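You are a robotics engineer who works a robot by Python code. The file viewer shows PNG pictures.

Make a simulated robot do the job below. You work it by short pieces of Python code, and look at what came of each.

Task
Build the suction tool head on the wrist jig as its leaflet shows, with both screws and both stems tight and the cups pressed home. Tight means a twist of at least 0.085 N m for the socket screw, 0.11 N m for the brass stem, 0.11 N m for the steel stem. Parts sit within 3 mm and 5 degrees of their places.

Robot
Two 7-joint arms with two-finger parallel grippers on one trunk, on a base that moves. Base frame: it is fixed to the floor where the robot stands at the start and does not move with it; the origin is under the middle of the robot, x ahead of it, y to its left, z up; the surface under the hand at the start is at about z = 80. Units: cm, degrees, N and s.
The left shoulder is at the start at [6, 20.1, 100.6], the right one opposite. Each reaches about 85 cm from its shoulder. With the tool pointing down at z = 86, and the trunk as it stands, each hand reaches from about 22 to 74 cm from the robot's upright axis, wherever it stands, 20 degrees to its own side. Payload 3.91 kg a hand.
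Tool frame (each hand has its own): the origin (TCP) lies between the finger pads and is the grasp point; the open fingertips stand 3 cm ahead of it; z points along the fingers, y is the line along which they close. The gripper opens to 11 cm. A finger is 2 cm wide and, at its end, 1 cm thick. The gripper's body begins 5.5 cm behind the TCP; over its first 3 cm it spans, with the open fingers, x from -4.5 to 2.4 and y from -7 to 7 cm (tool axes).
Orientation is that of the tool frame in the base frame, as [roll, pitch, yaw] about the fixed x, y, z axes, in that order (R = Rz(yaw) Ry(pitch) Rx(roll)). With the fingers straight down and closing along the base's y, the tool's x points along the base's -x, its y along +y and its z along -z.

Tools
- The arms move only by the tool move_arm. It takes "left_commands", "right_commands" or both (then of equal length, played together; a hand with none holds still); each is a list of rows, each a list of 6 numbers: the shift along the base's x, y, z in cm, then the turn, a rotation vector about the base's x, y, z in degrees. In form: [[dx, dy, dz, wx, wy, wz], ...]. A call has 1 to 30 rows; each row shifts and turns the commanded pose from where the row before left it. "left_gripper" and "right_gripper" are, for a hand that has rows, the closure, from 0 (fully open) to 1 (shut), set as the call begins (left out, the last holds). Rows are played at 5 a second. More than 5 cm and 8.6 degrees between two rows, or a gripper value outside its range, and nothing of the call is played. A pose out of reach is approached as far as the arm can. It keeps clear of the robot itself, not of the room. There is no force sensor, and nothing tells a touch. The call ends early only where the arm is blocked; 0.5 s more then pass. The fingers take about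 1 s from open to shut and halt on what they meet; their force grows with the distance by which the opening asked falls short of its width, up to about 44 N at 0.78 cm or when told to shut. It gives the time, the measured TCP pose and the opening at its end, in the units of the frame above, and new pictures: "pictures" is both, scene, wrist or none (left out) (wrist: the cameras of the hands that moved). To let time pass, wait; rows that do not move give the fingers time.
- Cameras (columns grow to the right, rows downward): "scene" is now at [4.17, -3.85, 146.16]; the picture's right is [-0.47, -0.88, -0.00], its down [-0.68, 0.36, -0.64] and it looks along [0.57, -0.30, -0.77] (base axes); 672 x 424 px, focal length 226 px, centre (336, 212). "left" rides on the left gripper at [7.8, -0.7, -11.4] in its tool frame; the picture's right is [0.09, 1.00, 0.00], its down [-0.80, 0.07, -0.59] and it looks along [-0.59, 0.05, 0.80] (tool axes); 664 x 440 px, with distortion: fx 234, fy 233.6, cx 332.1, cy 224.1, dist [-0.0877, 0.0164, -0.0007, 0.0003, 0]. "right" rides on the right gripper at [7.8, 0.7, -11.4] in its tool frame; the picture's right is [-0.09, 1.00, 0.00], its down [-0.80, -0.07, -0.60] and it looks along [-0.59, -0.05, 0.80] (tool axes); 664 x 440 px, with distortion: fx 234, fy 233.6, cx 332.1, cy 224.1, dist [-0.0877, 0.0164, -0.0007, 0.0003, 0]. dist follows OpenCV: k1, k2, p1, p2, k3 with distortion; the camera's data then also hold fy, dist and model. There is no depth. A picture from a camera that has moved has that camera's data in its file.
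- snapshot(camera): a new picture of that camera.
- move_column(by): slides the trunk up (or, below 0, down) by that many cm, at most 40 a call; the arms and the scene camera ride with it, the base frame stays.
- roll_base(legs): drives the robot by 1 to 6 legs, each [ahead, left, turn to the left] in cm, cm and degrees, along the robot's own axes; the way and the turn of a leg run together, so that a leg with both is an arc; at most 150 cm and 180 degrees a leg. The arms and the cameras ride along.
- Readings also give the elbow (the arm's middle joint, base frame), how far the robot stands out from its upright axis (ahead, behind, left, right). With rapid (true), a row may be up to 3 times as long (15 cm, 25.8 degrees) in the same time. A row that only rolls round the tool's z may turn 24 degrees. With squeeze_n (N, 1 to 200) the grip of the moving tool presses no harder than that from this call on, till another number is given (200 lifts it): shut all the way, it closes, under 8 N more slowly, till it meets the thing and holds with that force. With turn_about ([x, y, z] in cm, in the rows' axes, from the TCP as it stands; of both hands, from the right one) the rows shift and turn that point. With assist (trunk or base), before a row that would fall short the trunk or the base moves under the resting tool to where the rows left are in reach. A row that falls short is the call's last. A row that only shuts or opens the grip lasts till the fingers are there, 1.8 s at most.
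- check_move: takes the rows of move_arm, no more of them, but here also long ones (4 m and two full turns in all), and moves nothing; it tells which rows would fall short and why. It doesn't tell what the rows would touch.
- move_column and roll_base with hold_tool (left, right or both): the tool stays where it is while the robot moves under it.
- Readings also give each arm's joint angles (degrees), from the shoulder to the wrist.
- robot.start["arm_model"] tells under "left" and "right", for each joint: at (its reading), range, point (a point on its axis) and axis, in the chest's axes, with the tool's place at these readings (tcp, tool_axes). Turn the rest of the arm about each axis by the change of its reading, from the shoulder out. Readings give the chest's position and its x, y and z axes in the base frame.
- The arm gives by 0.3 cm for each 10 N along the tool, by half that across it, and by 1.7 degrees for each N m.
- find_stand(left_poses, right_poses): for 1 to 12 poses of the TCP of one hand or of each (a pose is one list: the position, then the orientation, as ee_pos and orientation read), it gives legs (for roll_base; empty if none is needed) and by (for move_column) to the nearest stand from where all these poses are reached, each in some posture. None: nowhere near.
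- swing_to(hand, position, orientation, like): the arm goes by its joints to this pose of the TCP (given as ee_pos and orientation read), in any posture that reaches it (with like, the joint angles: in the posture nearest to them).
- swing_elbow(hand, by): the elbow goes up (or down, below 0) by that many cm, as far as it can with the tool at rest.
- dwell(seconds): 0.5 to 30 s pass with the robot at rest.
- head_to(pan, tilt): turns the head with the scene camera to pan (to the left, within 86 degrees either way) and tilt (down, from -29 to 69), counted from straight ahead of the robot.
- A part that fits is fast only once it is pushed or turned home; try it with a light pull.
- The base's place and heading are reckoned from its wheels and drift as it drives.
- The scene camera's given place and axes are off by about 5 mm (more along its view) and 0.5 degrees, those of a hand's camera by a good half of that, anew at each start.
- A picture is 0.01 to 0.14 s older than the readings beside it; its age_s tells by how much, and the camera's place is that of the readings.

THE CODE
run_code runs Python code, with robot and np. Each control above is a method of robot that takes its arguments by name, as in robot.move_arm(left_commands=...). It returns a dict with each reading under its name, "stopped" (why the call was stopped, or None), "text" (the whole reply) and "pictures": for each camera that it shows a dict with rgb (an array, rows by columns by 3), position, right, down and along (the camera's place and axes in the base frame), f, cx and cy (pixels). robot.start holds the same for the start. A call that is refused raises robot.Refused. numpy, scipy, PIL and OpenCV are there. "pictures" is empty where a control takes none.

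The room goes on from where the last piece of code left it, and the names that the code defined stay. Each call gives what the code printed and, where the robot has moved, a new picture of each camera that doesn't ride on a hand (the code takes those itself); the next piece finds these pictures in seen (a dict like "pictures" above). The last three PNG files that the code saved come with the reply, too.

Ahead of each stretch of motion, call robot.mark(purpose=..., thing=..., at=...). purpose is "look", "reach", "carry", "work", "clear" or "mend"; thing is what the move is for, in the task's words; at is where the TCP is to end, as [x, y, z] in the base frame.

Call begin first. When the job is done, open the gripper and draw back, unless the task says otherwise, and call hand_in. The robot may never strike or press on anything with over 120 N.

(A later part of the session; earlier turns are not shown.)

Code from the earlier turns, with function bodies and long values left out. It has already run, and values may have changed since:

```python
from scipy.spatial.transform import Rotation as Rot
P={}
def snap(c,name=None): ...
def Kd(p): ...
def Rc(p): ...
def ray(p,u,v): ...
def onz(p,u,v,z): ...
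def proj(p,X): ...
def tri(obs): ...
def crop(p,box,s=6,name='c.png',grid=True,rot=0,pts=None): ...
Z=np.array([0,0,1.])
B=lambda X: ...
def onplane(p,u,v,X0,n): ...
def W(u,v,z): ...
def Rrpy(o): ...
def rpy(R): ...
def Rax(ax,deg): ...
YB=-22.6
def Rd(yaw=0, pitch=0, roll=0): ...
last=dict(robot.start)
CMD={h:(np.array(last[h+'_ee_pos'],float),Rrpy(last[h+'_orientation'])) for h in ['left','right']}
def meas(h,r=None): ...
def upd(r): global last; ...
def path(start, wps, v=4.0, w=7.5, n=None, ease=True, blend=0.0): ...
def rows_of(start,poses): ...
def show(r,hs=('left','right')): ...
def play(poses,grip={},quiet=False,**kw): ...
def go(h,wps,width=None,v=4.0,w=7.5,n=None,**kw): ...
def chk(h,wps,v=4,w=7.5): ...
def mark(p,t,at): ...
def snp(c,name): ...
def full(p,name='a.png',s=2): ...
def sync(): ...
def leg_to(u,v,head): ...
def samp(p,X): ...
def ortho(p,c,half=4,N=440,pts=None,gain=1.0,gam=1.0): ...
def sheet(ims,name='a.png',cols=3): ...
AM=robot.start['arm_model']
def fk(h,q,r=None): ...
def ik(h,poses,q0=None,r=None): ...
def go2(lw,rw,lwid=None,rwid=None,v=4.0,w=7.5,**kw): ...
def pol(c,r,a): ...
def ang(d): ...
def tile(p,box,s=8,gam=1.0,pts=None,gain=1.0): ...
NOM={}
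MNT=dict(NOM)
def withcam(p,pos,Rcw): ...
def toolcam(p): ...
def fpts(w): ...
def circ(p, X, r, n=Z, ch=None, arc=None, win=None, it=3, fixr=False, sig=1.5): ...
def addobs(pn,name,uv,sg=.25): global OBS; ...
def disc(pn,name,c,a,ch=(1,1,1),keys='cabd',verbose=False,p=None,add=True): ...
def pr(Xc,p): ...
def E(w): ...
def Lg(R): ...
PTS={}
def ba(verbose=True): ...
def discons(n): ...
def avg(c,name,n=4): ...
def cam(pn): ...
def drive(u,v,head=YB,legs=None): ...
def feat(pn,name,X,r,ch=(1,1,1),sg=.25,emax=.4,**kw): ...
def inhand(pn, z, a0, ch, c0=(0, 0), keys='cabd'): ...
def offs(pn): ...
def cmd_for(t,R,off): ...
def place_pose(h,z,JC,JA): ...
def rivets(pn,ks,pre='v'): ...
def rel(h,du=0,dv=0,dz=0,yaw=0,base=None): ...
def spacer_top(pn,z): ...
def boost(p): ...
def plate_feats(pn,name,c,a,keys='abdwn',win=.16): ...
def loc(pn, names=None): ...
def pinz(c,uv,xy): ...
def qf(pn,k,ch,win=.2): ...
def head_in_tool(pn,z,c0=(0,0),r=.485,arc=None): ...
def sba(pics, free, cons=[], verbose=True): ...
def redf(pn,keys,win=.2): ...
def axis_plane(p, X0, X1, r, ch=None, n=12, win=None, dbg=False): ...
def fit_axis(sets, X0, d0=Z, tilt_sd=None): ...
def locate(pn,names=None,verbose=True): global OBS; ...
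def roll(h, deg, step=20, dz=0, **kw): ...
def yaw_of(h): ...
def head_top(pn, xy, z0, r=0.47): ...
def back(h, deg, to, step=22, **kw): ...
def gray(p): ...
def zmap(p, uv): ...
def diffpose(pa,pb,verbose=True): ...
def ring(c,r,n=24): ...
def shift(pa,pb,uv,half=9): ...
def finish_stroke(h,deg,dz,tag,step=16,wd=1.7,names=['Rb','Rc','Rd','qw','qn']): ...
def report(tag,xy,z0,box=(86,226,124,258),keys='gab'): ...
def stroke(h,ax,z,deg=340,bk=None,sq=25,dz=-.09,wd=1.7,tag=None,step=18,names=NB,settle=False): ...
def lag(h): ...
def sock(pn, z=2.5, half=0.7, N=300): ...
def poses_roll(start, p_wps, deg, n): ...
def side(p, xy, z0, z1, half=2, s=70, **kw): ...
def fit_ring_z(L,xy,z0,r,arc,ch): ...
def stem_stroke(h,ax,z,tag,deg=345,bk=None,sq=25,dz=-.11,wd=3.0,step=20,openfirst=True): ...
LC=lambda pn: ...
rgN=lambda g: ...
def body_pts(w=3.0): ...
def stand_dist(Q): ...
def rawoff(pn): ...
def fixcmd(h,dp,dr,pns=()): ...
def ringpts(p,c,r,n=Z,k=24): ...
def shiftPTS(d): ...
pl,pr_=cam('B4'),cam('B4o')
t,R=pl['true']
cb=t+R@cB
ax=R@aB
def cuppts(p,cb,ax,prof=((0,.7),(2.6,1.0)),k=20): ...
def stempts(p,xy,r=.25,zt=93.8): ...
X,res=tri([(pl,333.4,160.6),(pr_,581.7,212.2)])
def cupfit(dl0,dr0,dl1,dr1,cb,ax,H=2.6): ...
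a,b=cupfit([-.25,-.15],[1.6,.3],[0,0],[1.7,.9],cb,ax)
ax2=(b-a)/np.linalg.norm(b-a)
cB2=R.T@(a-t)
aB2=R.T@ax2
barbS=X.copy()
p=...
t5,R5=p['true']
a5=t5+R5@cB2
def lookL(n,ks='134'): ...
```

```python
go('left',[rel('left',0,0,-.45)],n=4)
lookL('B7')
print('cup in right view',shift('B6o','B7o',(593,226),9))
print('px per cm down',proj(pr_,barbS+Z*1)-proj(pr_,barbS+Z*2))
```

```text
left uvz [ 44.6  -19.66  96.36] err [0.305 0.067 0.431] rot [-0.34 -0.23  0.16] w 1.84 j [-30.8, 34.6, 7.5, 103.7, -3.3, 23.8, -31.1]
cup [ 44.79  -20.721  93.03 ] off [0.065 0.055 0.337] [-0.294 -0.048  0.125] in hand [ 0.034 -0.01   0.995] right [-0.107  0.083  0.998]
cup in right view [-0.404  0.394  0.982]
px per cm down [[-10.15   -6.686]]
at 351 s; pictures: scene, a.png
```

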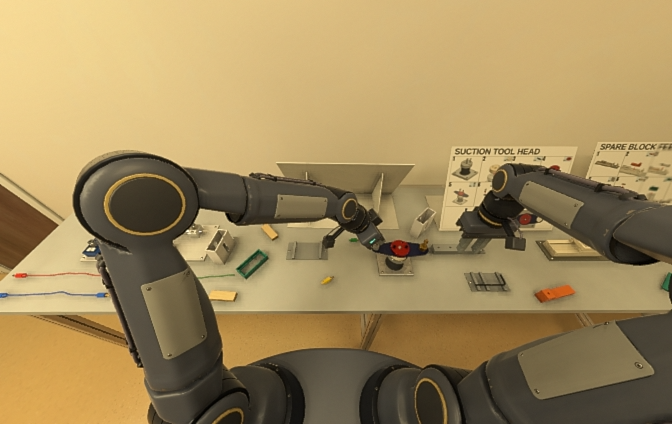

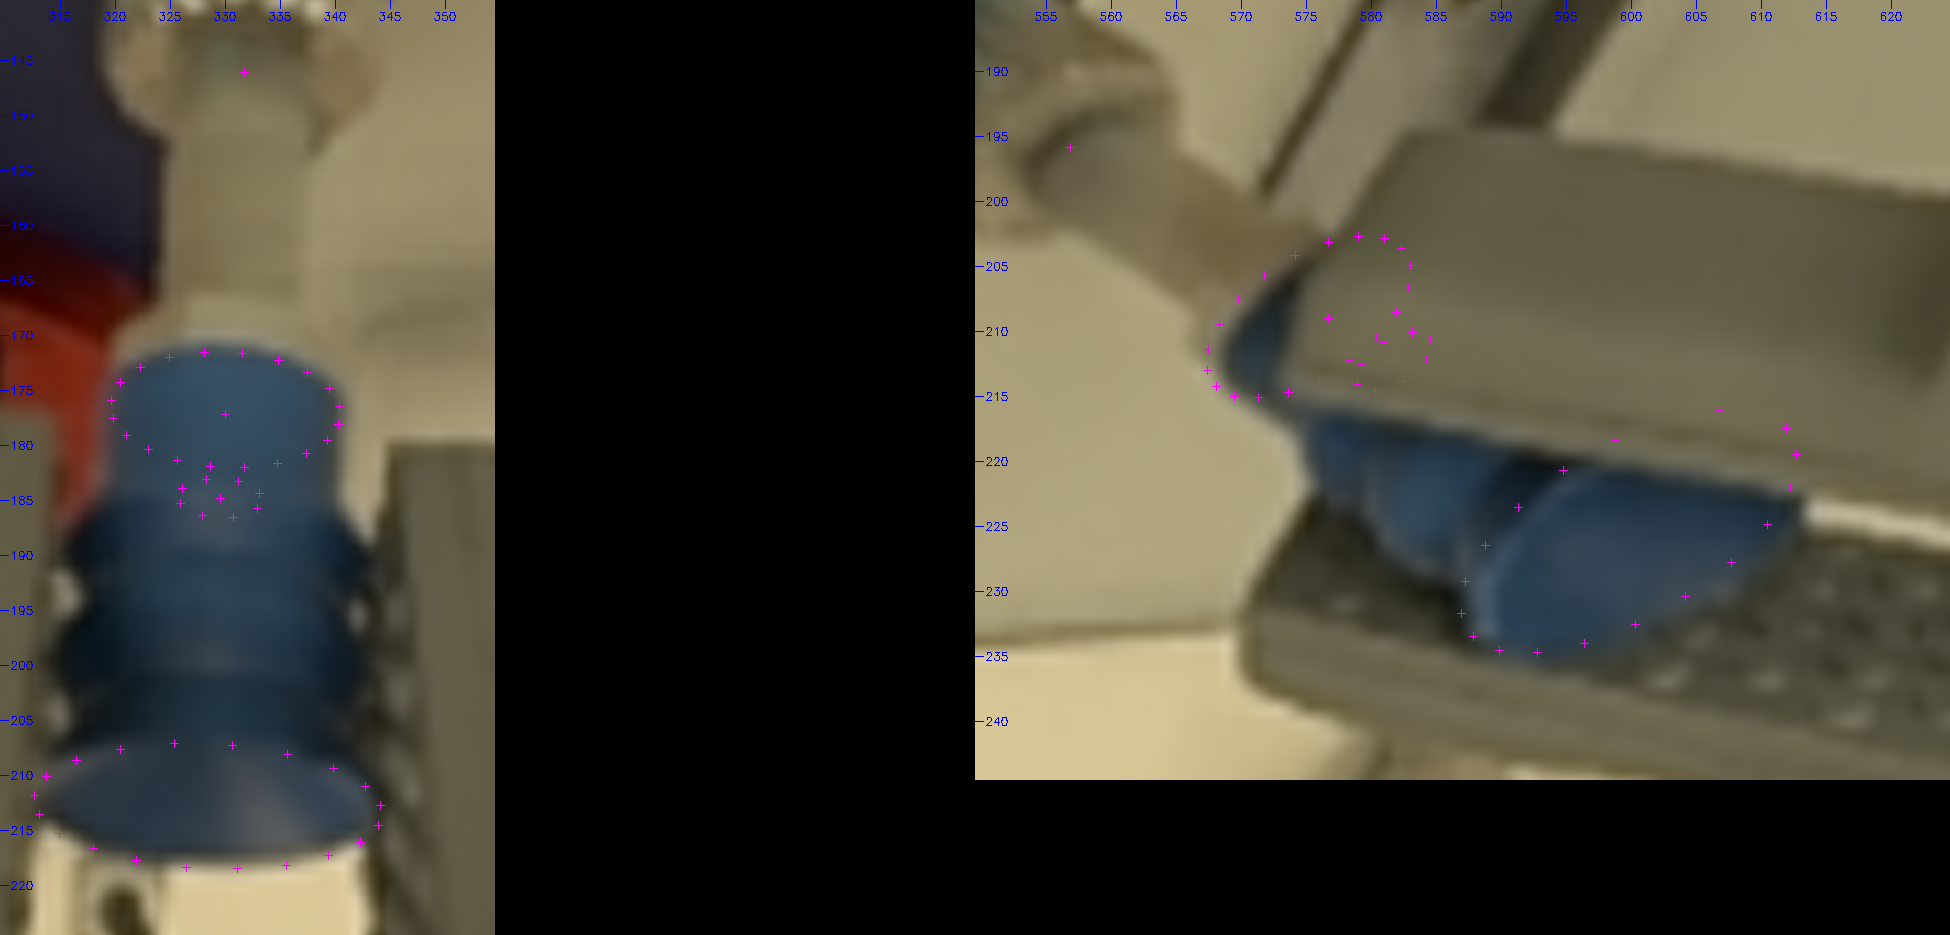

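```python
go('left',[rel('left',-.03,0,-.35)],n=4,width=0,squeeze_n=38)
lookL('B8')
print('cup in right view',shift('B6o','B8o',(593,226),9),shift('B6o','B8o',(571,211),5))
print('stem in left view',shift('B6','B7',(331,148),12),shift('B6','B8',(331,148),12))
```

```text
left uvz [ 44.578 -19.659  96.35 ] err [0.313 0.069 0.771] rot [-0.34 -0.49  0.23] w 1.84 j [-31.0, 34.6, 7.3, 103.9, -3.5, 23.4, -30.9]
cup [ 44.843 -20.861  92.882] off [ 0.11  -0.087  0.534] [-0.211 -0.828 -0.18 ] in hand [ 0.007 -0.058  0.995] right [-0.416  0.156  0.997]
cup in right view [-0.81   0.302  0.971] [-0.796  0.404  0.991]
stem in left view [-0.197 -0.635  0.988] [-0.409 -0.721  0.991]
at 351 s; pictures: scene, a.png
```

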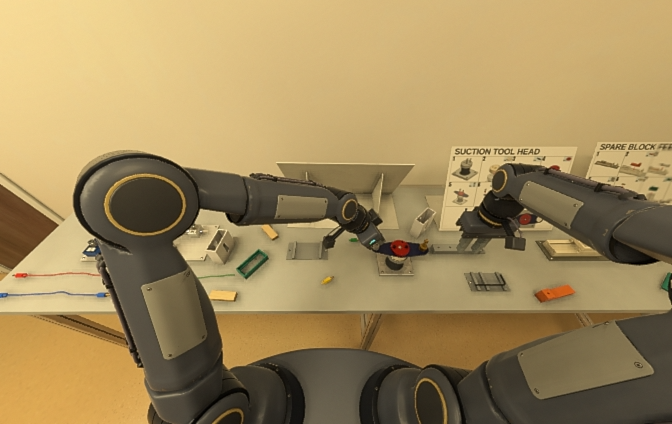

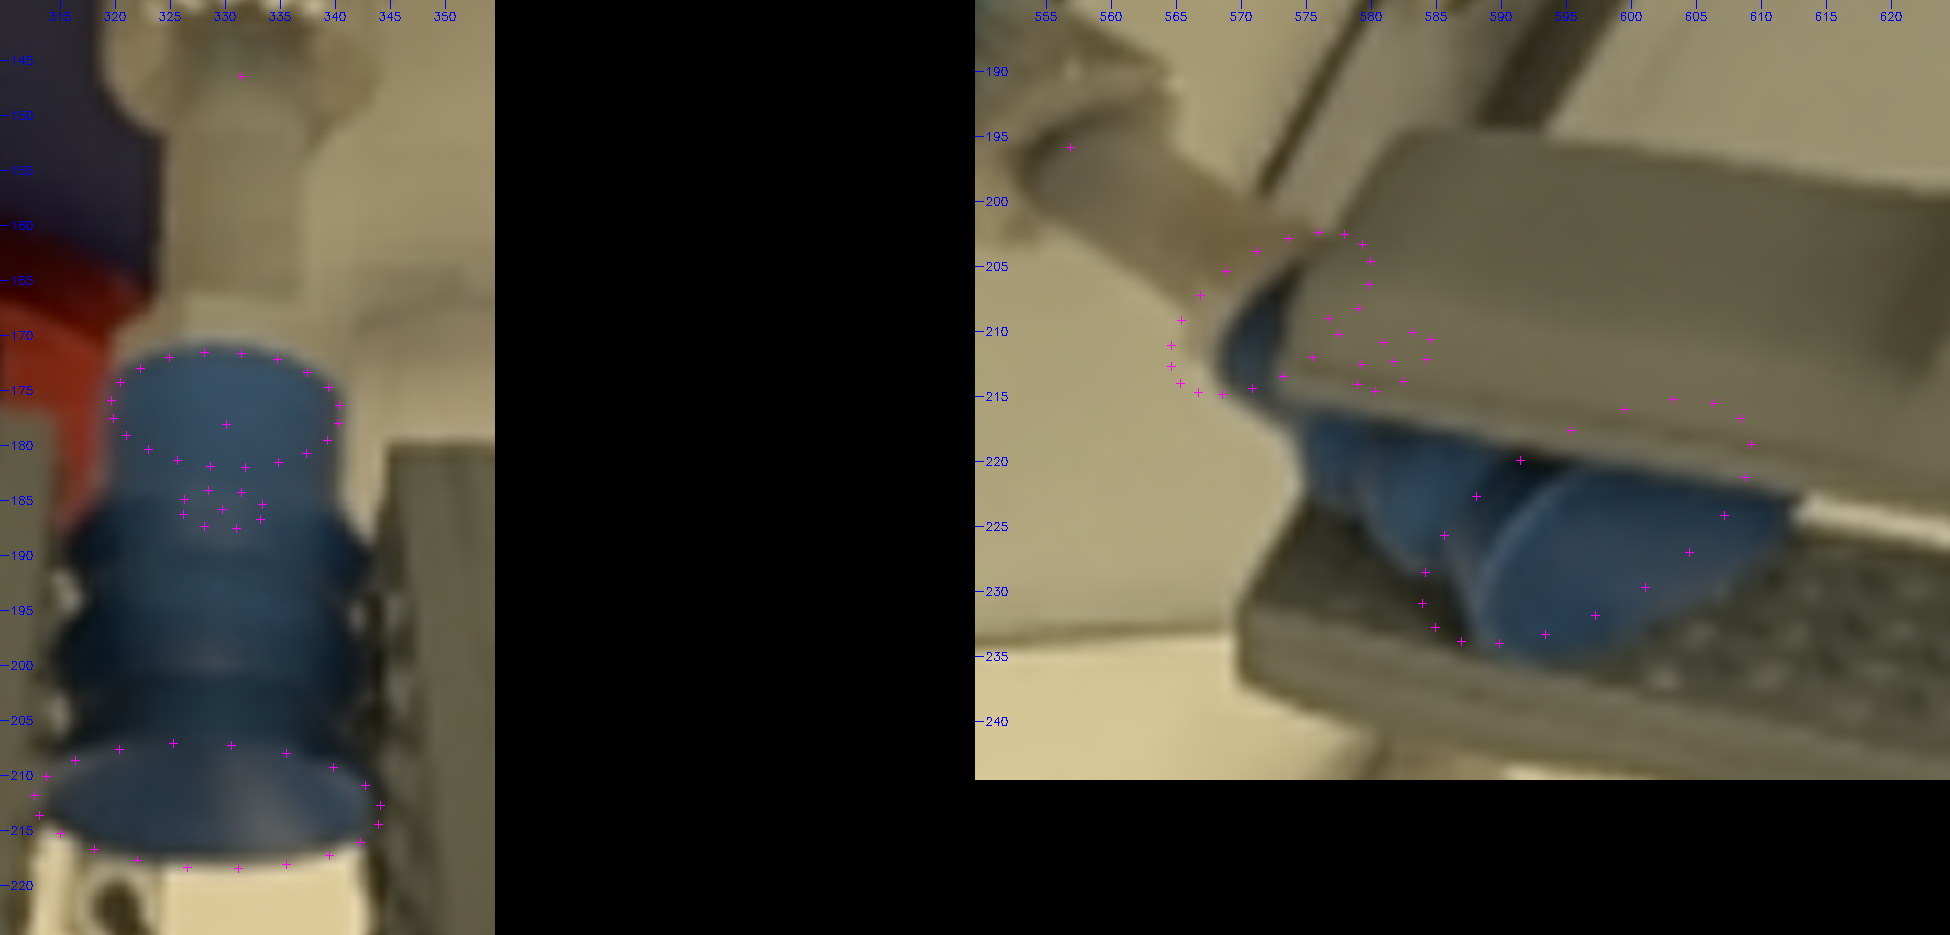

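```python
go('left',[rel('left',.03,0,.8+.15)],n=5)
lookL('B9')
print('cup in right view',shift('B6o','B9o',(593,226),9),shift('B6o','B9o',(571,211),5))
print('stem in left view',shift('B6','B9',(331,148),12))
print('B5->B6',shift('B5','B6',(331,142),10) if False else '')
```

```text
left uvz [ 44.602 -19.692  96.38 ] err [ 0.307  0.036 -0.149] rot [ 0.12 -0.04  0.16] w 1.84 j [-31.3, 34.6, 7.1, 103.5, -3.6, 24.4, -30.6]
cup [ 44.81  -20.583  93.248] off [ 0.093  0.168 -0.036] [0.153 0.114 0.158] in hand [ 0.016 -0.028  0.995] right [ 0.042 -0.133  0.998]
cup in right view [-0.5    0.103  0.975] [-0.358 -0.016  0.991]
stem in left view [-0.267 -0.522  0.991]
B5->B6
at 353 s; pictures: scene, a.png
```

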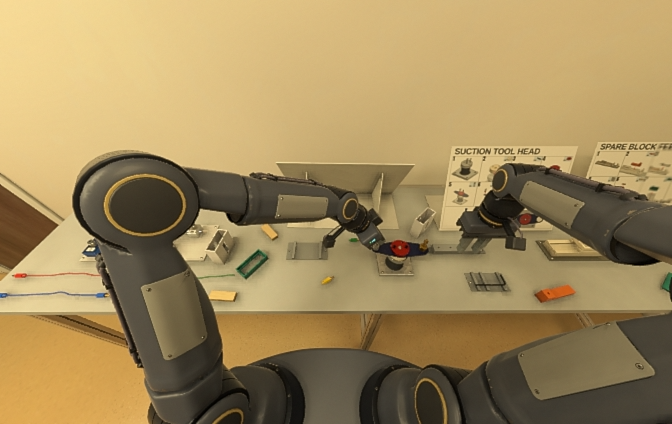

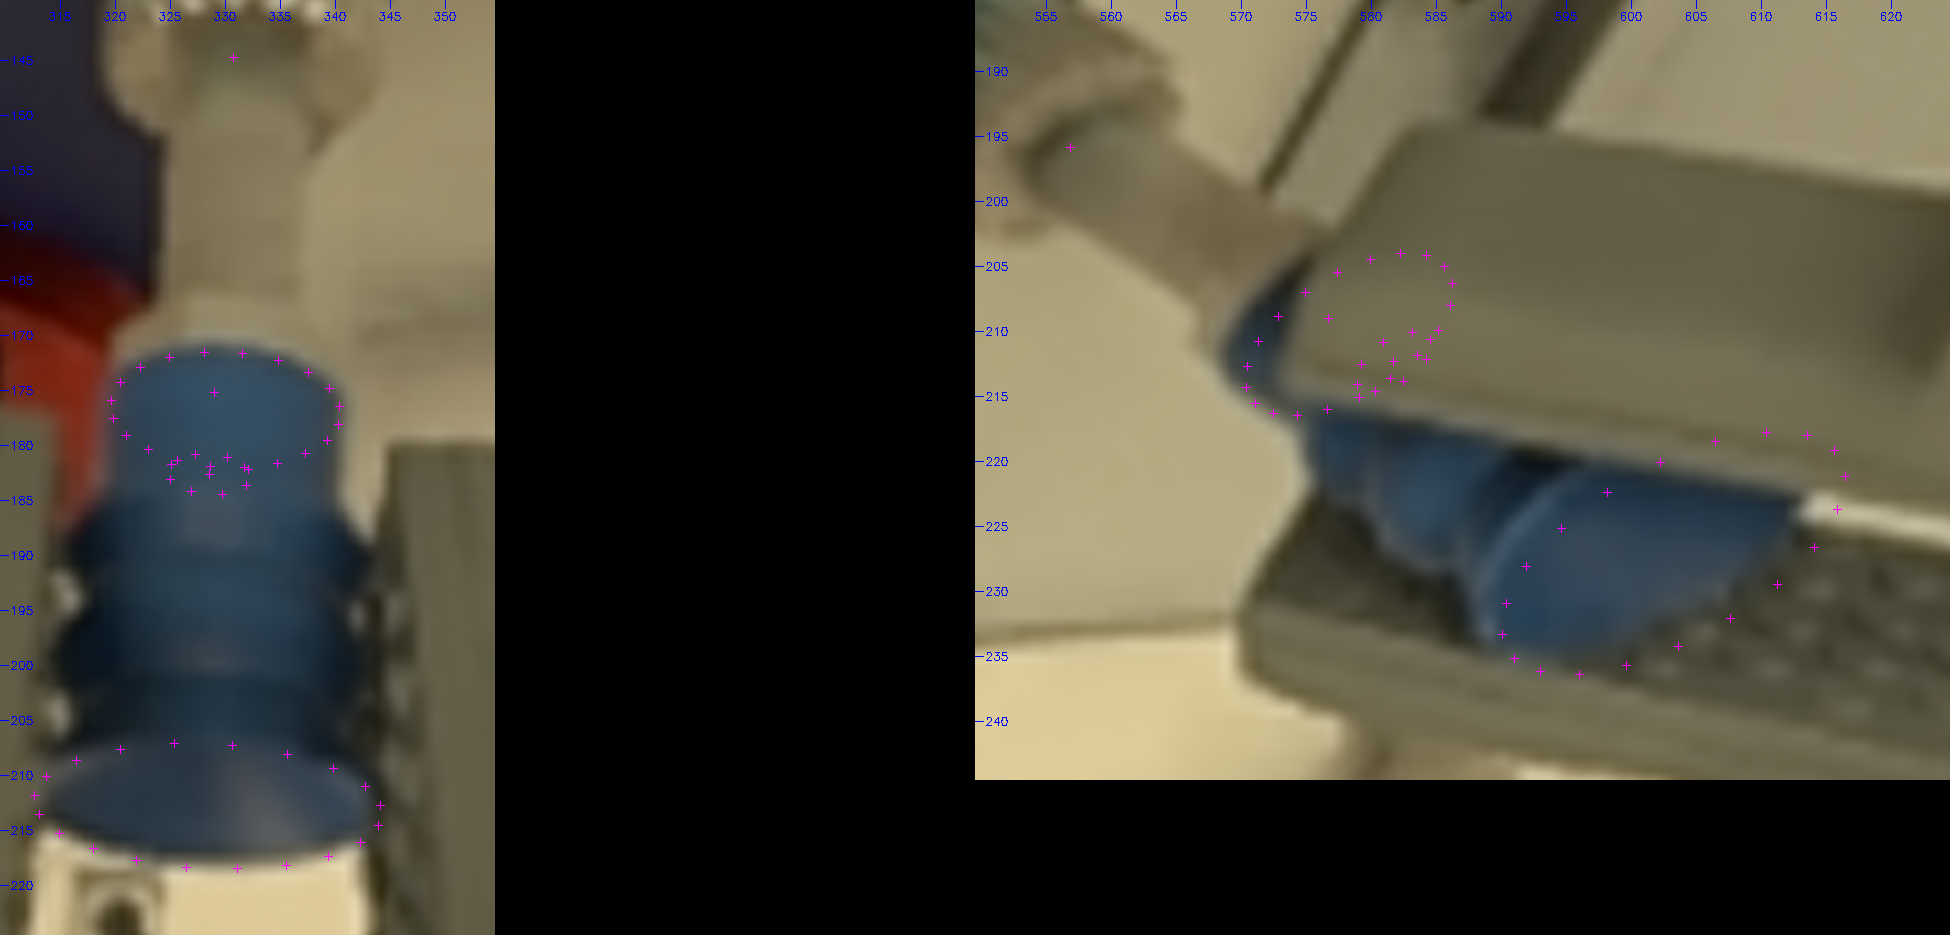

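```python
def rpy(R): return list(Rot.from_matrix(R).as_euler('xyz',degrees=True))
def pose(t,R): return [float(x) for x in list(t)+rpy(R)]
gW=(W(41.5,-137.5,84),Rd(-50,35));pW=(W(44.0,-35.8,97),Rd(55,35));oL=(W(38,-18,100.5),Rd(0))
print(robot.find_stand(right_poses=[pose(*gW),pose(*pW)],left_poses=[pose(*oL)]))
for vb in(-64,-68,-72,-76):
    r=dict(last);r['chest position']=np.array(last['chest position'])+W(-.5,vb+8.05,0)
    print('vb',vb)
    q0=np.array(last['right_joint angles'])
    st=(CMD['right'][0]+W(-.5,vb+8.05,0),CMD['right'][1])
    for tgt in(gW,pW):
        q=ik('right',path(st,[tgt],6,12),q0,r);a,Ra,pts=fk('right',q,r)
        print('  ',np.round(q),'err %.2f'%np.linalg.norm(a-tgt[0]),'elbow',B(pts[3]).round(0))
    q=ik('left',[oL],None,r);a,Ra,pts=fk('left',q,r);print('   L',np.round(q),'err %.2f'%np.linalg.norm(a-oL[0]),B(pts[3]).round(0))
print(AM['right']['range'],B(np.array(last['chest position'])))
print([k for k in P if k.startswith('s')][:30])
```

```text
{'stopped': None, 'text': 'legs: [[7.5, -52.5, 0.0]]\nby: 0.0', 'legs': [[7.5, -52.5, 0.0]], 'by': 0.0, 'pictures': {}}
vb -64
   [ 50.  38. -11.  74.   8.  17. -17.] err 0.00 elbow [  20. -108.  120.]
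   [-47.  54.  12.  78. -36.  33.  21.] err 0.00 elbow [ 26. -72. 126.]
   L [  4.   8. -29.  93. -14.  70. -28.] err 0.00 [ 12. -32. 132.]
vb -68
   [ 46.  34. -13.  84.   3.  12. -11.] err 0.00 elbow [  20. -110.  122.]
   [-49.  60.  13.  69. -36.  37.  21.] err 0.00 elbow [ 27. -73. 124.]
   L [  9.  12. -30.  87. -10.  71. -36.] err 0.00 [ 14. -35. 131.]
vb -72
   [ 40.  31. -17.  92.  -3.   7.  -2.] err 0.00 elbow [  21. -112.  124.]
   [-52.  67.  14.  58. -36.  42.  21.] err 0.00 elbow [ 27. -74. 121.]
   L [ 16.  15. -30.  80.  -7.  73. -43.] err 0.00 [ 16. -38. 130.]
vb -76
   [ 30.  29. -24. 100. -11.   3.   9.] err 0.00 elbow [  21. -114.  125.]
   [-55.  74.  15.  44. -35.  48.  19.] err 0.00 elbow [ 26. -74. 118.]
   L [ 24.  20. -28.  72.  -4.  75. -48.] err 0.00 [ 18. -41. 129.]
[[-129.0, 129.0], [-84.0, 118.0], [-147.0, 147.0], [2.0, 152.0], [-164.0, 164.0], [-115.0, 115.0], [-172.0, 172.0]] [  1.97   -7.986 100.54 ]
['scene0', 's1', 's2', 's3', 's5', 's10', 's53']
at 353 s; pictures: scene
```

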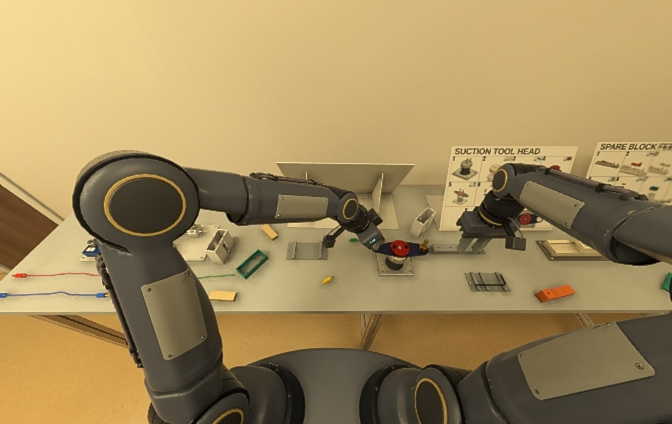

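```python
def vcam(h,t,R): 
    p0=P['B9'] if h=='left' else P['B9o'];return withcam(p0,t+R@MNT[h][0],R@MNT[h][1])
bq=PTS['qw']
for t,R in[(W(39,-17,100.5),Rd(0)),(W(39.5,-17.5,100.5),Rd(-10,12)),(W(39.5,-18,100),Rd(-15,15)),(W(39.5,-18,100),Rd(0,15))]:
    c=vcam('left',t,R)
    print(B(c['position']).round(1),proj(c,[np.r_[bq[:2],93.1],np.r_[bq[:2],98.5],np.r_[barbS[:2],93.1],np.r_[barbS[:2],95.7]]).round(0).tolist())
```

```text
[ 31.4 -17.5 111.6] [[146.0, 209.0], [105.0, 245.0], [287.0, 219.0], [283.0, 236.0]]
[ 29.8 -16.3 109.8] [[172.0, 208.0], [145.0, 250.0], [303.0, 200.0], [300.0, 220.0]]
[ 29.4 -15.9 108.8] [[186.0, 214.0], [164.0, 258.0], [313.0, 200.0], [311.0, 221.0]]
[ 29.2 -18.5 108.8] [[150.0, 184.0], [118.0, 230.0], [298.0, 195.0], [295.0, 216.0]]
at 353 s; pictures: none, as the robot has not moved
```

```python
oL=(W(39.5,-18,100.2),Rd(0,15))
mark('clear','blue cup',oL[0])
go('left',[rel('left',0,0,-.13)],n=4,width=4.0,quiet=True)
print(last['left_width'])
t,R=CMD['left']
go('left',[(t-R@[0,0,3.2]+Z*1.2,R),oL],v=3)
avg('left','B10');avg('right','B10o')
full(P['B10'],'a.png')
pr_=cam('B4o')
sheet([tile(P['B10o'],(550,185,625,245),10,gam=.8),side(withcam(P['B10o'],pr_['position'],Rc(pr_).T),barbS,89,97,half=2,s=90)],'b.png')
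```

```text
4.03
left uvz [ 39.551 -17.992 100.26 ] err [0.051 0.008 0.06 ] rot [ 0.1  -0.2   0.03] w 4.03 j [-73.0, 38.2, -28.6, 94.0, -8.9, 56.5, 51.7]
at 357 s; pictures: scene, a.png, b.png
```

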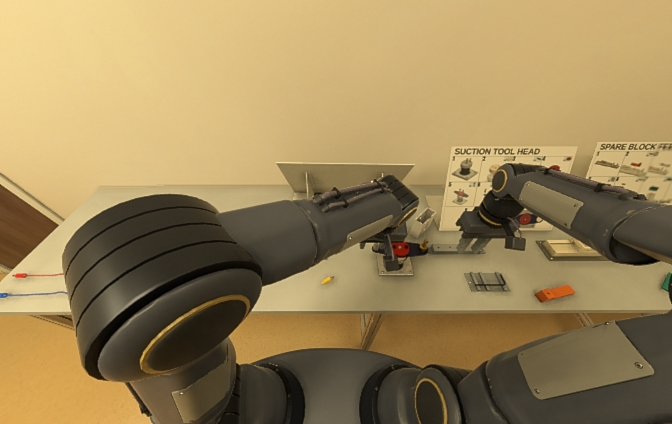

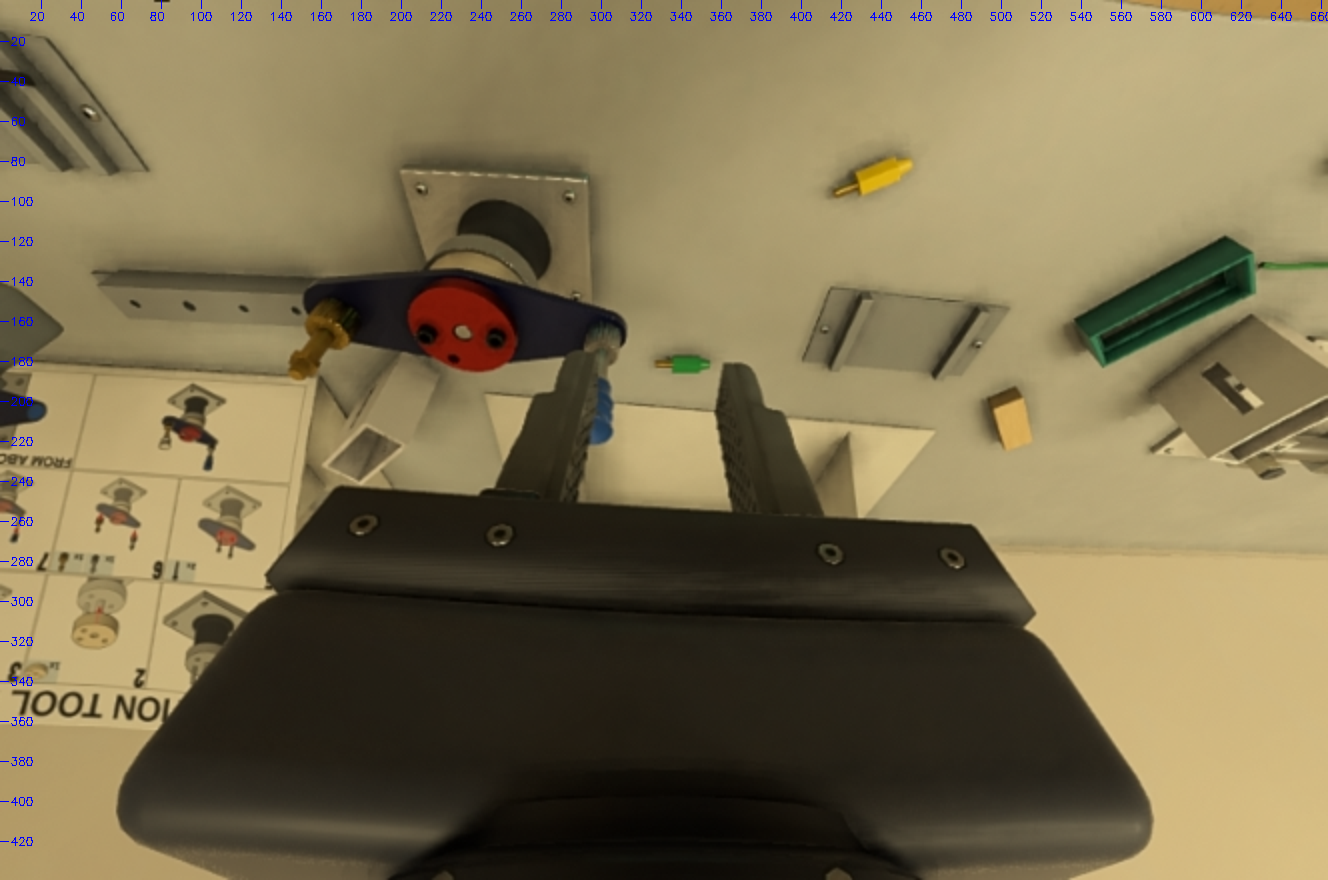

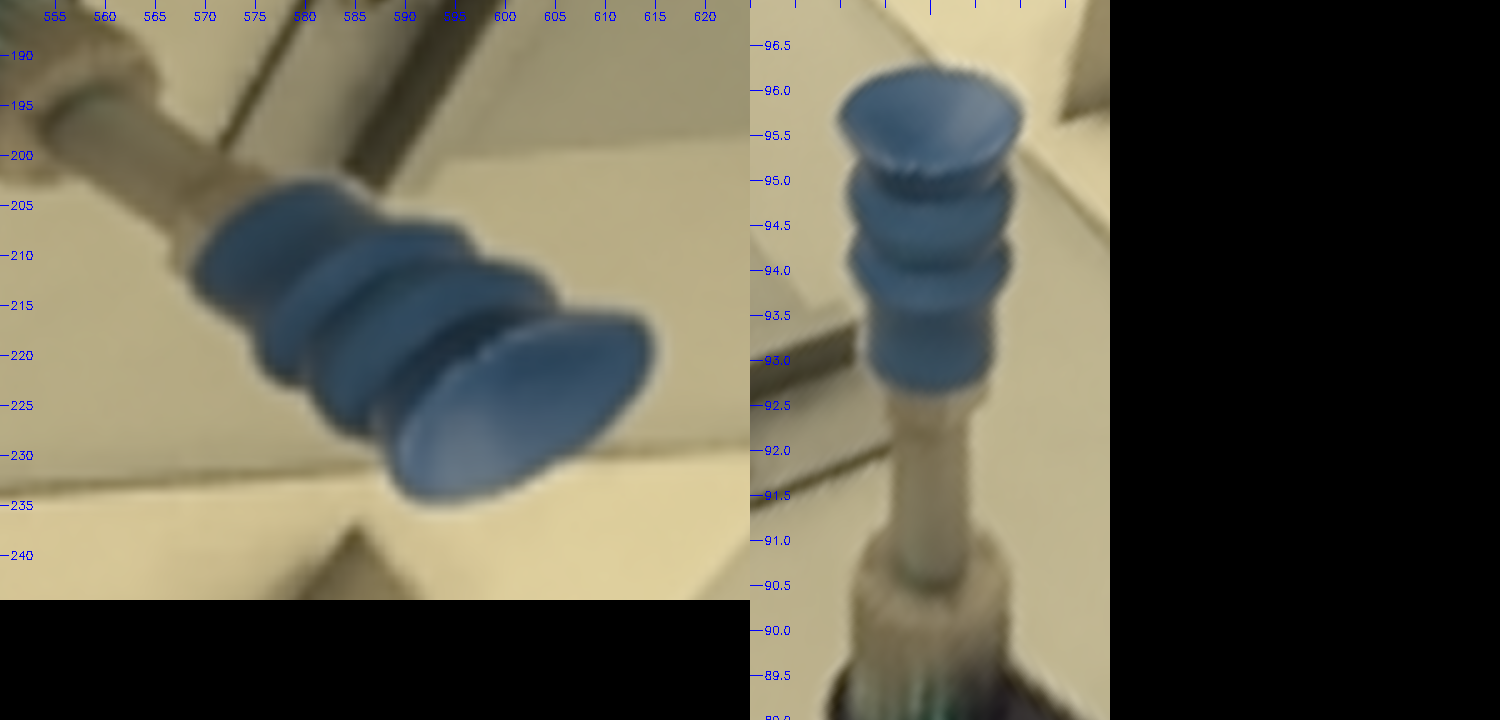

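```python
leg=leg_to(1.2,-64.5,YB);print(leg)
mark('reach','white cup',W(41.5,-137.5,84))
x0,y0,h0=last['robot x, y, heading']
r=upd(robot.roll_base(legs=[leg],hold_tool='left'))
print(r['text'])
for h in('left','right'):
    t,R=meas(h);print(h,B(t),B(Lg(R@CMD[h][1].T)))
print(B(np.r_[last['robot x, y, heading'][:2],0]))
```

```text
[-0.9171866221248313, -56.43392359475207, 0.09999999999999787]
t: 368.8
left_ee_pos: [29.7, -32.25, 100.18]
left_orientation: [179.9, 15.2, 157.1]
left_width: 4.03
left_joint angles: [-30.0, 9.9, -71.6, 98.1, 5.2, 54.2, -44.2]
left_elbow: [-2.75, -37.99, 133.01]
right_ee_pos: [-2.59, -107.49, 98.84]
right_orientation: [-180.0, -0.4, 157.5]
right_width: 2.87
right_joint angles: [3.5, 6.8, -10.9, 103.6, -20.0, 66.3, -7.2]
right_elbow: [-27.69, -93.43, 132.1]
trunk travel left (down, up): [-45.0, 14.0]
robot x, y, heading: [-23.88, -60.14, -22.8]
stands out: [42.9, 28.7, 52.1, 40.9]
chest position: [-24.2, -60.07, 100.81]
chest axes: [[0.9208, -0.39, -0.0012], [0.39, 0.9208, 0.0002], [0.0011, -0.0006, 1.0]]
head pan, tilt: [0.0, 48.1]
left [ 39.813 -18.36  100.18 ] [ 0.096 -0.2   -0.274]
right [  38.917 -100.231   98.84 ] [ 0.059  0.    -0.3  ]
[  1.065 -64.699   0.   ]
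at 369 s; pictures: scene
```

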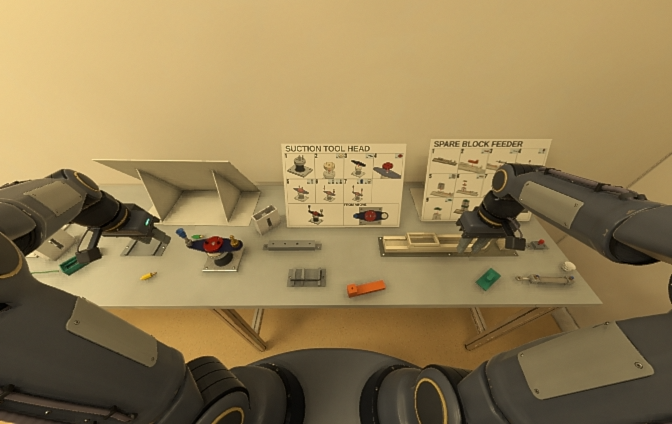

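```python
def resync(h,pn):
    p=P[pn];t,R=p['tcp'];R2=Rc(p).T@NOM[h][1].T;t2=p['position']-R2@NOM[h][0]
    CMD[h]=((t+t2)/2,Rot.from_matrix([R,R2]).mean().as_matrix());p['cmd']=CMD[h];print(h,B(CMD[h][0]))
avg('left','W0o');avg('right','W0');avg('scene','s60')
resync('left','W0o');resync('right','W0')
full(P['W0'],'a.png')
sheet([tile(P['s60'],(470,220,600,310),8,gam=.9),tile(P['s60'],(275,140,410,232),7,gam=1)],'b.png')
full(P['W0o'],'c.png')
```

```text
left [ 39.691 -18.41  100.19 ]
right [  38.779 -100.217   98.794]
at 369 s; pictures: a.png, c.png
```

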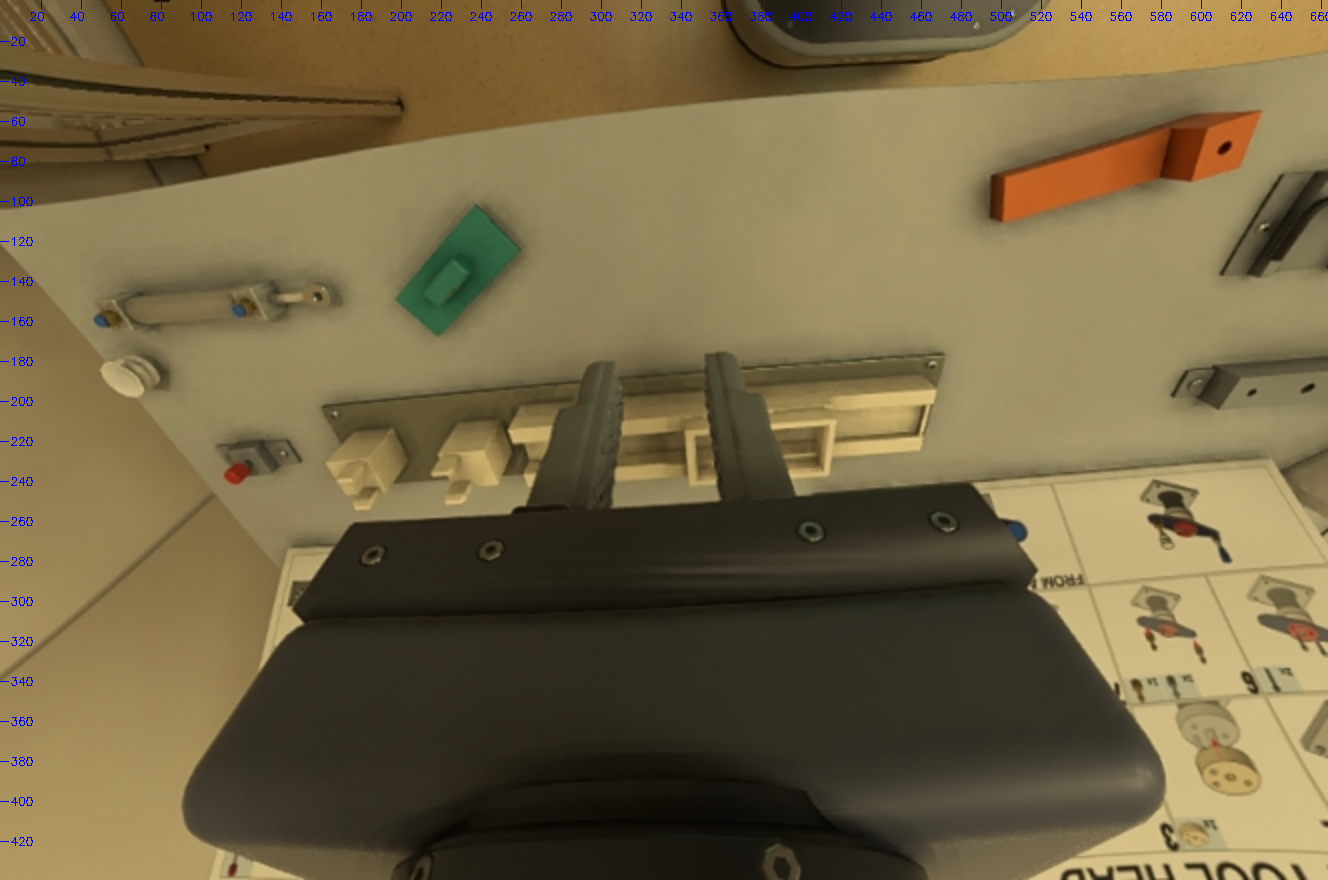

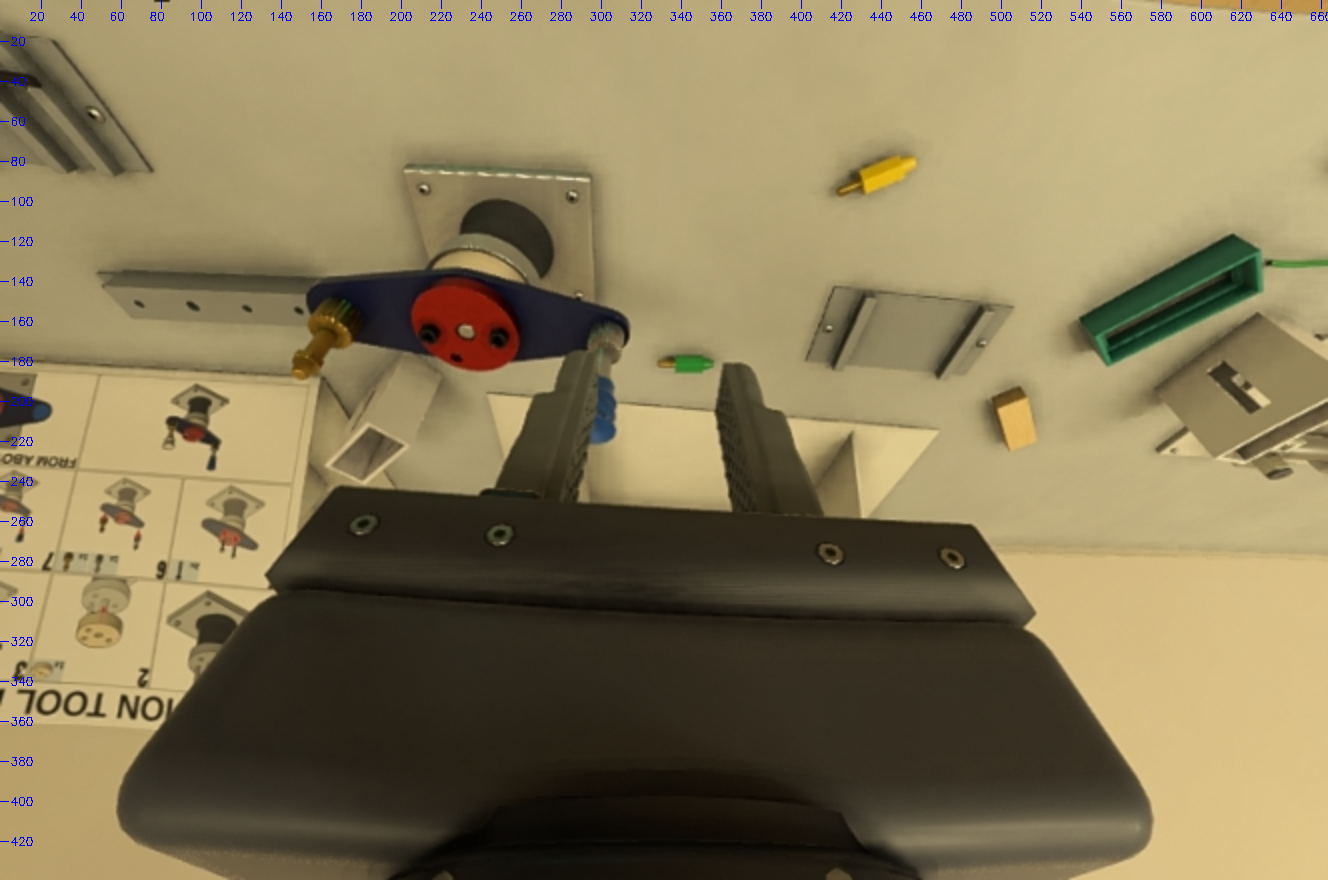

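```python
sheet([tile(P['W0'],(35,135,135,250),8,gam=1),tile(P['s60'],(505,230,595,295),11,gam=1)],'a.png')
sheet([tile(P['s60'],(278,175,408,232),12,gam=1)],'b.png')
```

```text
at 369 s; pictures: a.png, b.png
```

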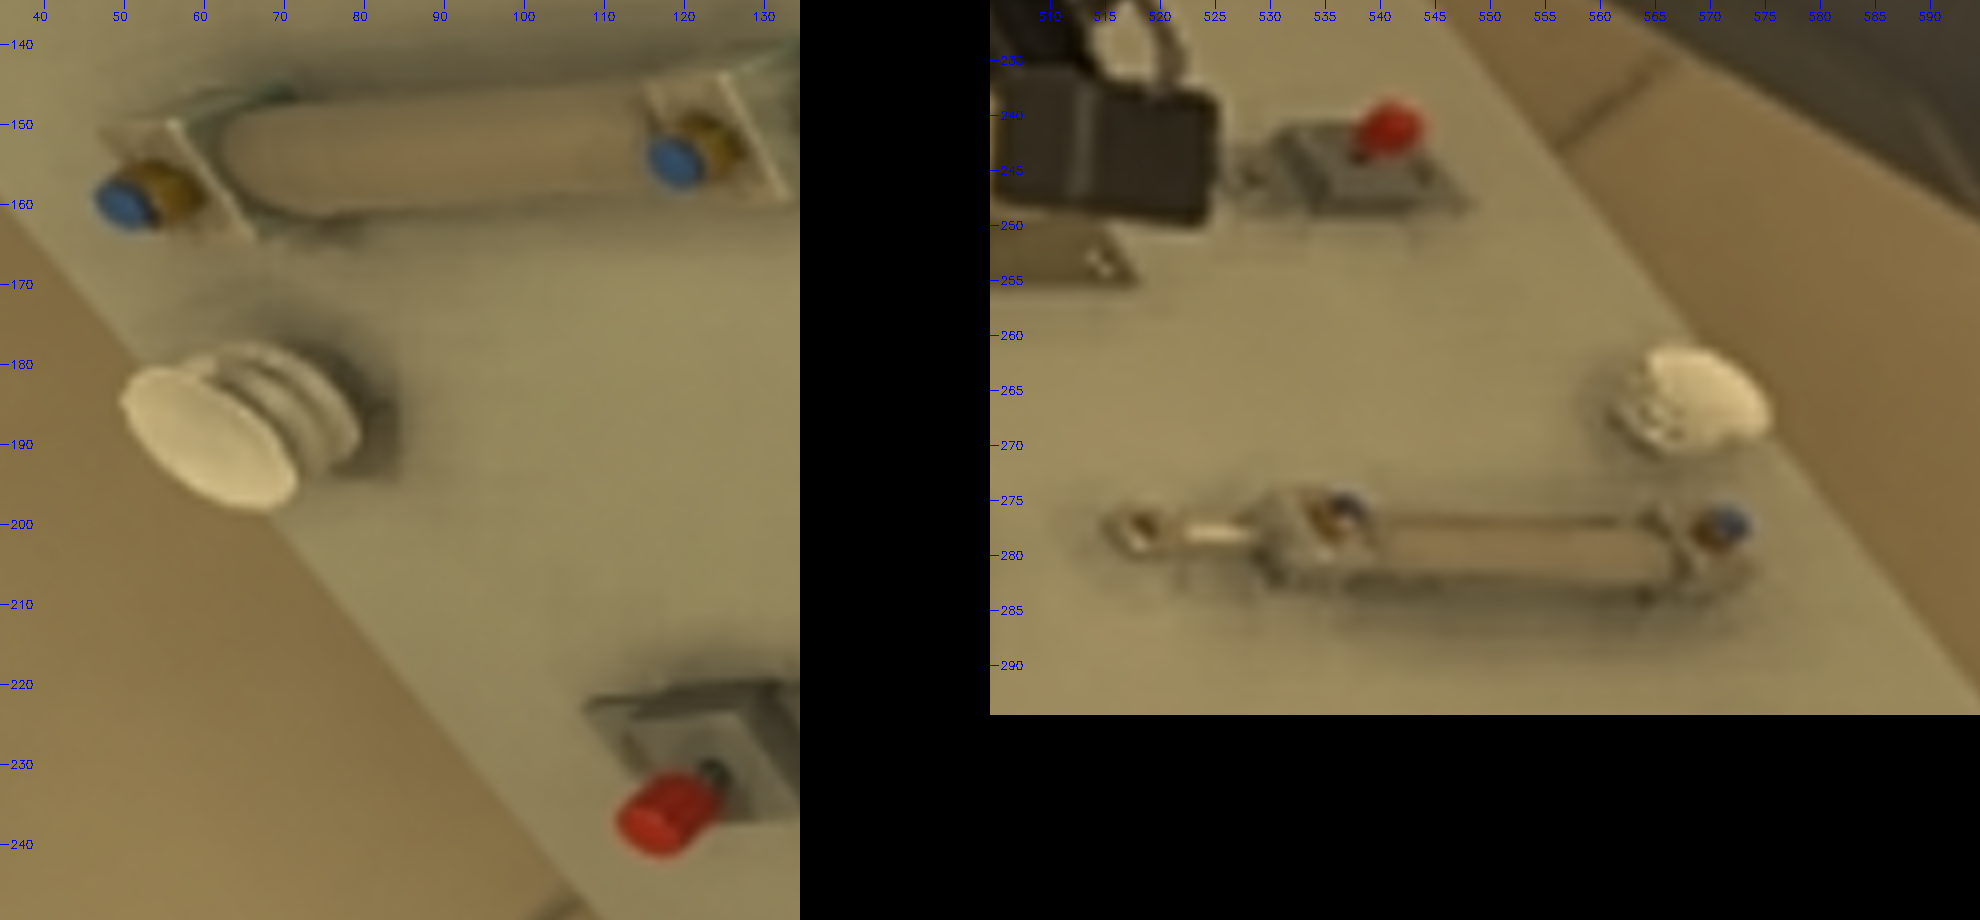

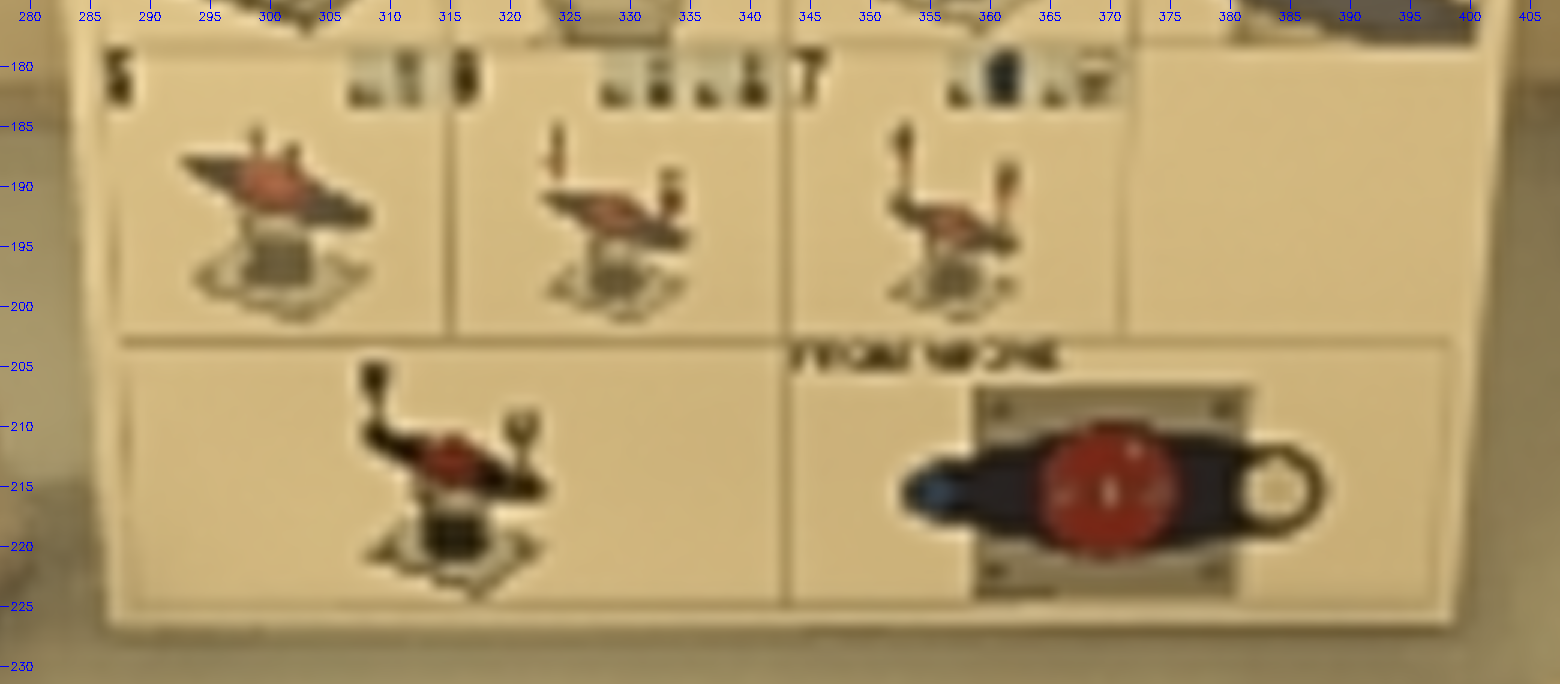

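```python
p=cam('W0');s=P['s60']
for n,a_,b_ in[('lip',(61,189.3),(570,265.5)),('fit1',(50,160.5),(571.7,277)),('fit2',(118.5,155),(537,275.6)),('knob',(115.5,238),(541.5,240.5))]:
    X_,r_=tri([(p,*a_),(s,*b_)]);print(n,B(X_),r_)
for z in(82.9,83.2,83.5): print(z,B(onz(p,61,189.3,z)))
for z in(82.9,83.2,83.5):
    Xl,rl,e=circ(p,onz(p,61,189.3,z),1.7,ch=(-1,-1,-1),win=.35);print(B(Xl),rl,e)
print('cyl corners',[B(onz(p,*c,82.2)).round(1).tolist() for c in[(47,151),(56,150),(66.5,164),(125,144),(133,159)]])
print('edge',[B(onz(p,*c,79.9)).round(1).tolist() for c in[(36,161),(108,248)]])
sheet([side(p,onz(p,61,189.3,83.2),78,86,half=3,s=80)],'a.png')
```

```text
lip [  41.04  -139.204   82.431] [array([ 2. , -4.1]), array([ 0.8, -1.9])]
fit1 [  36.938 -136.75    82.764] [array([ 3.5, -3.9]), array([ 1.4, -1.7])]
fit2 [  38.05  -128.227   81.038] [array([ 4.5, -2.2]), array([ 2., -1.])]
knob [  46.289 -128.96    88.364] [array([-0.8, -3. ]), array([-0.4, -1.3])]
82.9 [  41.445 -139.392   82.9  ]
83.2 [  41.331 -138.952   83.2  ]
83.5 [  41.218 -138.513   83.5  ]
[  41.49  -139.474   82.9  ] 1.403336476929922 0.19990301822208004
[  41.375 -139.034   83.2  ] 1.3869263943484529 0.19252715224011388
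[  41.263 -138.596   83.5  ] 1.3769648060096824 0.207268708992937
cyl corners [[36.3, -137.8, 82.2], [36.3, -136.4, 82.2], [38.2, -136.4, 82.2], [36.7, -126.1, 82.2], [38.7, -126.2, 82.2]]
edge [[37.9, -144.0, 79.9], [55.0, -144.0, 79.9]]
at 369 s; pictures: a.png
```

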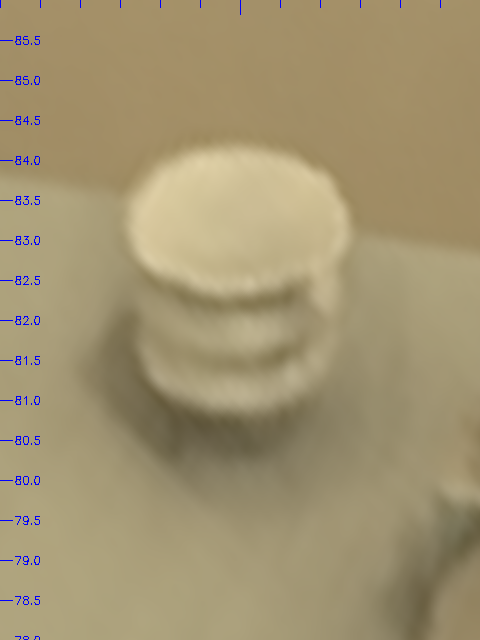

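```python
cupW=W(41.7,-140.3,79.9)
Rg=Rd(-58,33)
tg=np.r_[cupW[:2],81.65]-Rg@[0,0,2.0]
pre=tg-Rg@[0,0,6.5]
wps=[(W(38.5,-126,95),Rd(-42,25)),(pre,Rg)]
q=None
for t,R in path(CMD['right'],wps+[(tg,Rg)]):
    Q=t+body_pts(5)@R.T;q=ik('right',[(t,R)],q)
    print(B(t),'minz %.1f'%Q[:,2].min(), 'maxu %.1f'%max(B(x)[0] for x in Q),np.round(q))
chk('right',wps+[(tg,Rg)])
```

```text
[  38.76  -102.058   98.523] minz 95.5 maxu 43.6 [  5.   7. -12. 103. -20.  64.  -7.]
[  38.72  -105.74    97.981] minz 94.8 maxu 43.8 [  9.   7. -15. 103. -20.  59.  -7.]
[  38.68  -109.422   97.439] minz 94.2 maxu 44.1 [ 12.   7. -18. 102. -18.  54.  -8.]
[  38.64  -113.105   96.897] minz 93.6 maxu 44.4 [ 15.   8. -20. 100. -16.  49.  -8.]
[  38.6   -116.787   96.356] minz 93.1 maxu 44.5 [ 19.  10. -22.  98. -13.  44.  -8.]
[  38.56  -120.469   95.814] minz 92.6 maxu 44.6 [ 23.  12. -23.  96.  -9.  40.  -9.]
[  38.52  -124.152   95.272] minz 92.1 maxu 44.7 [ 27.  14. -23.  93.  -5.  36. -10.]
[  38.614 -127.588   94.048] minz 90.9 maxu 44.9 [ 31.  18. -24.  90.  -1.  31.  -9.]
[  38.844 -130.777   92.135] minz 89.0 maxu 45.3 [ 34.  23. -24.  87.   1.  27.  -8.]
[  39.073 -133.966   90.223] minz 87.1 maxu 45.6 [ 36.  28. -24.  83.   3.  24.  -5.]
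[  39.51  -136.795   88.014] minz 85.0 maxu 46.1 [ 39.  33. -24.  78.   5.  21.  -3.]
[  40.585 -138.516   84.89 ] minz 81.8 maxu 47.2 [ 42.  39. -22.  73.   7.  21.  -4.]
[  41.123 -139.376   83.327] minz 80.3 maxu 47.7 [ 44.  42. -21.  69.   7.  20.  -5.]
every row is in reach
at 369 s; pictures: scene
```

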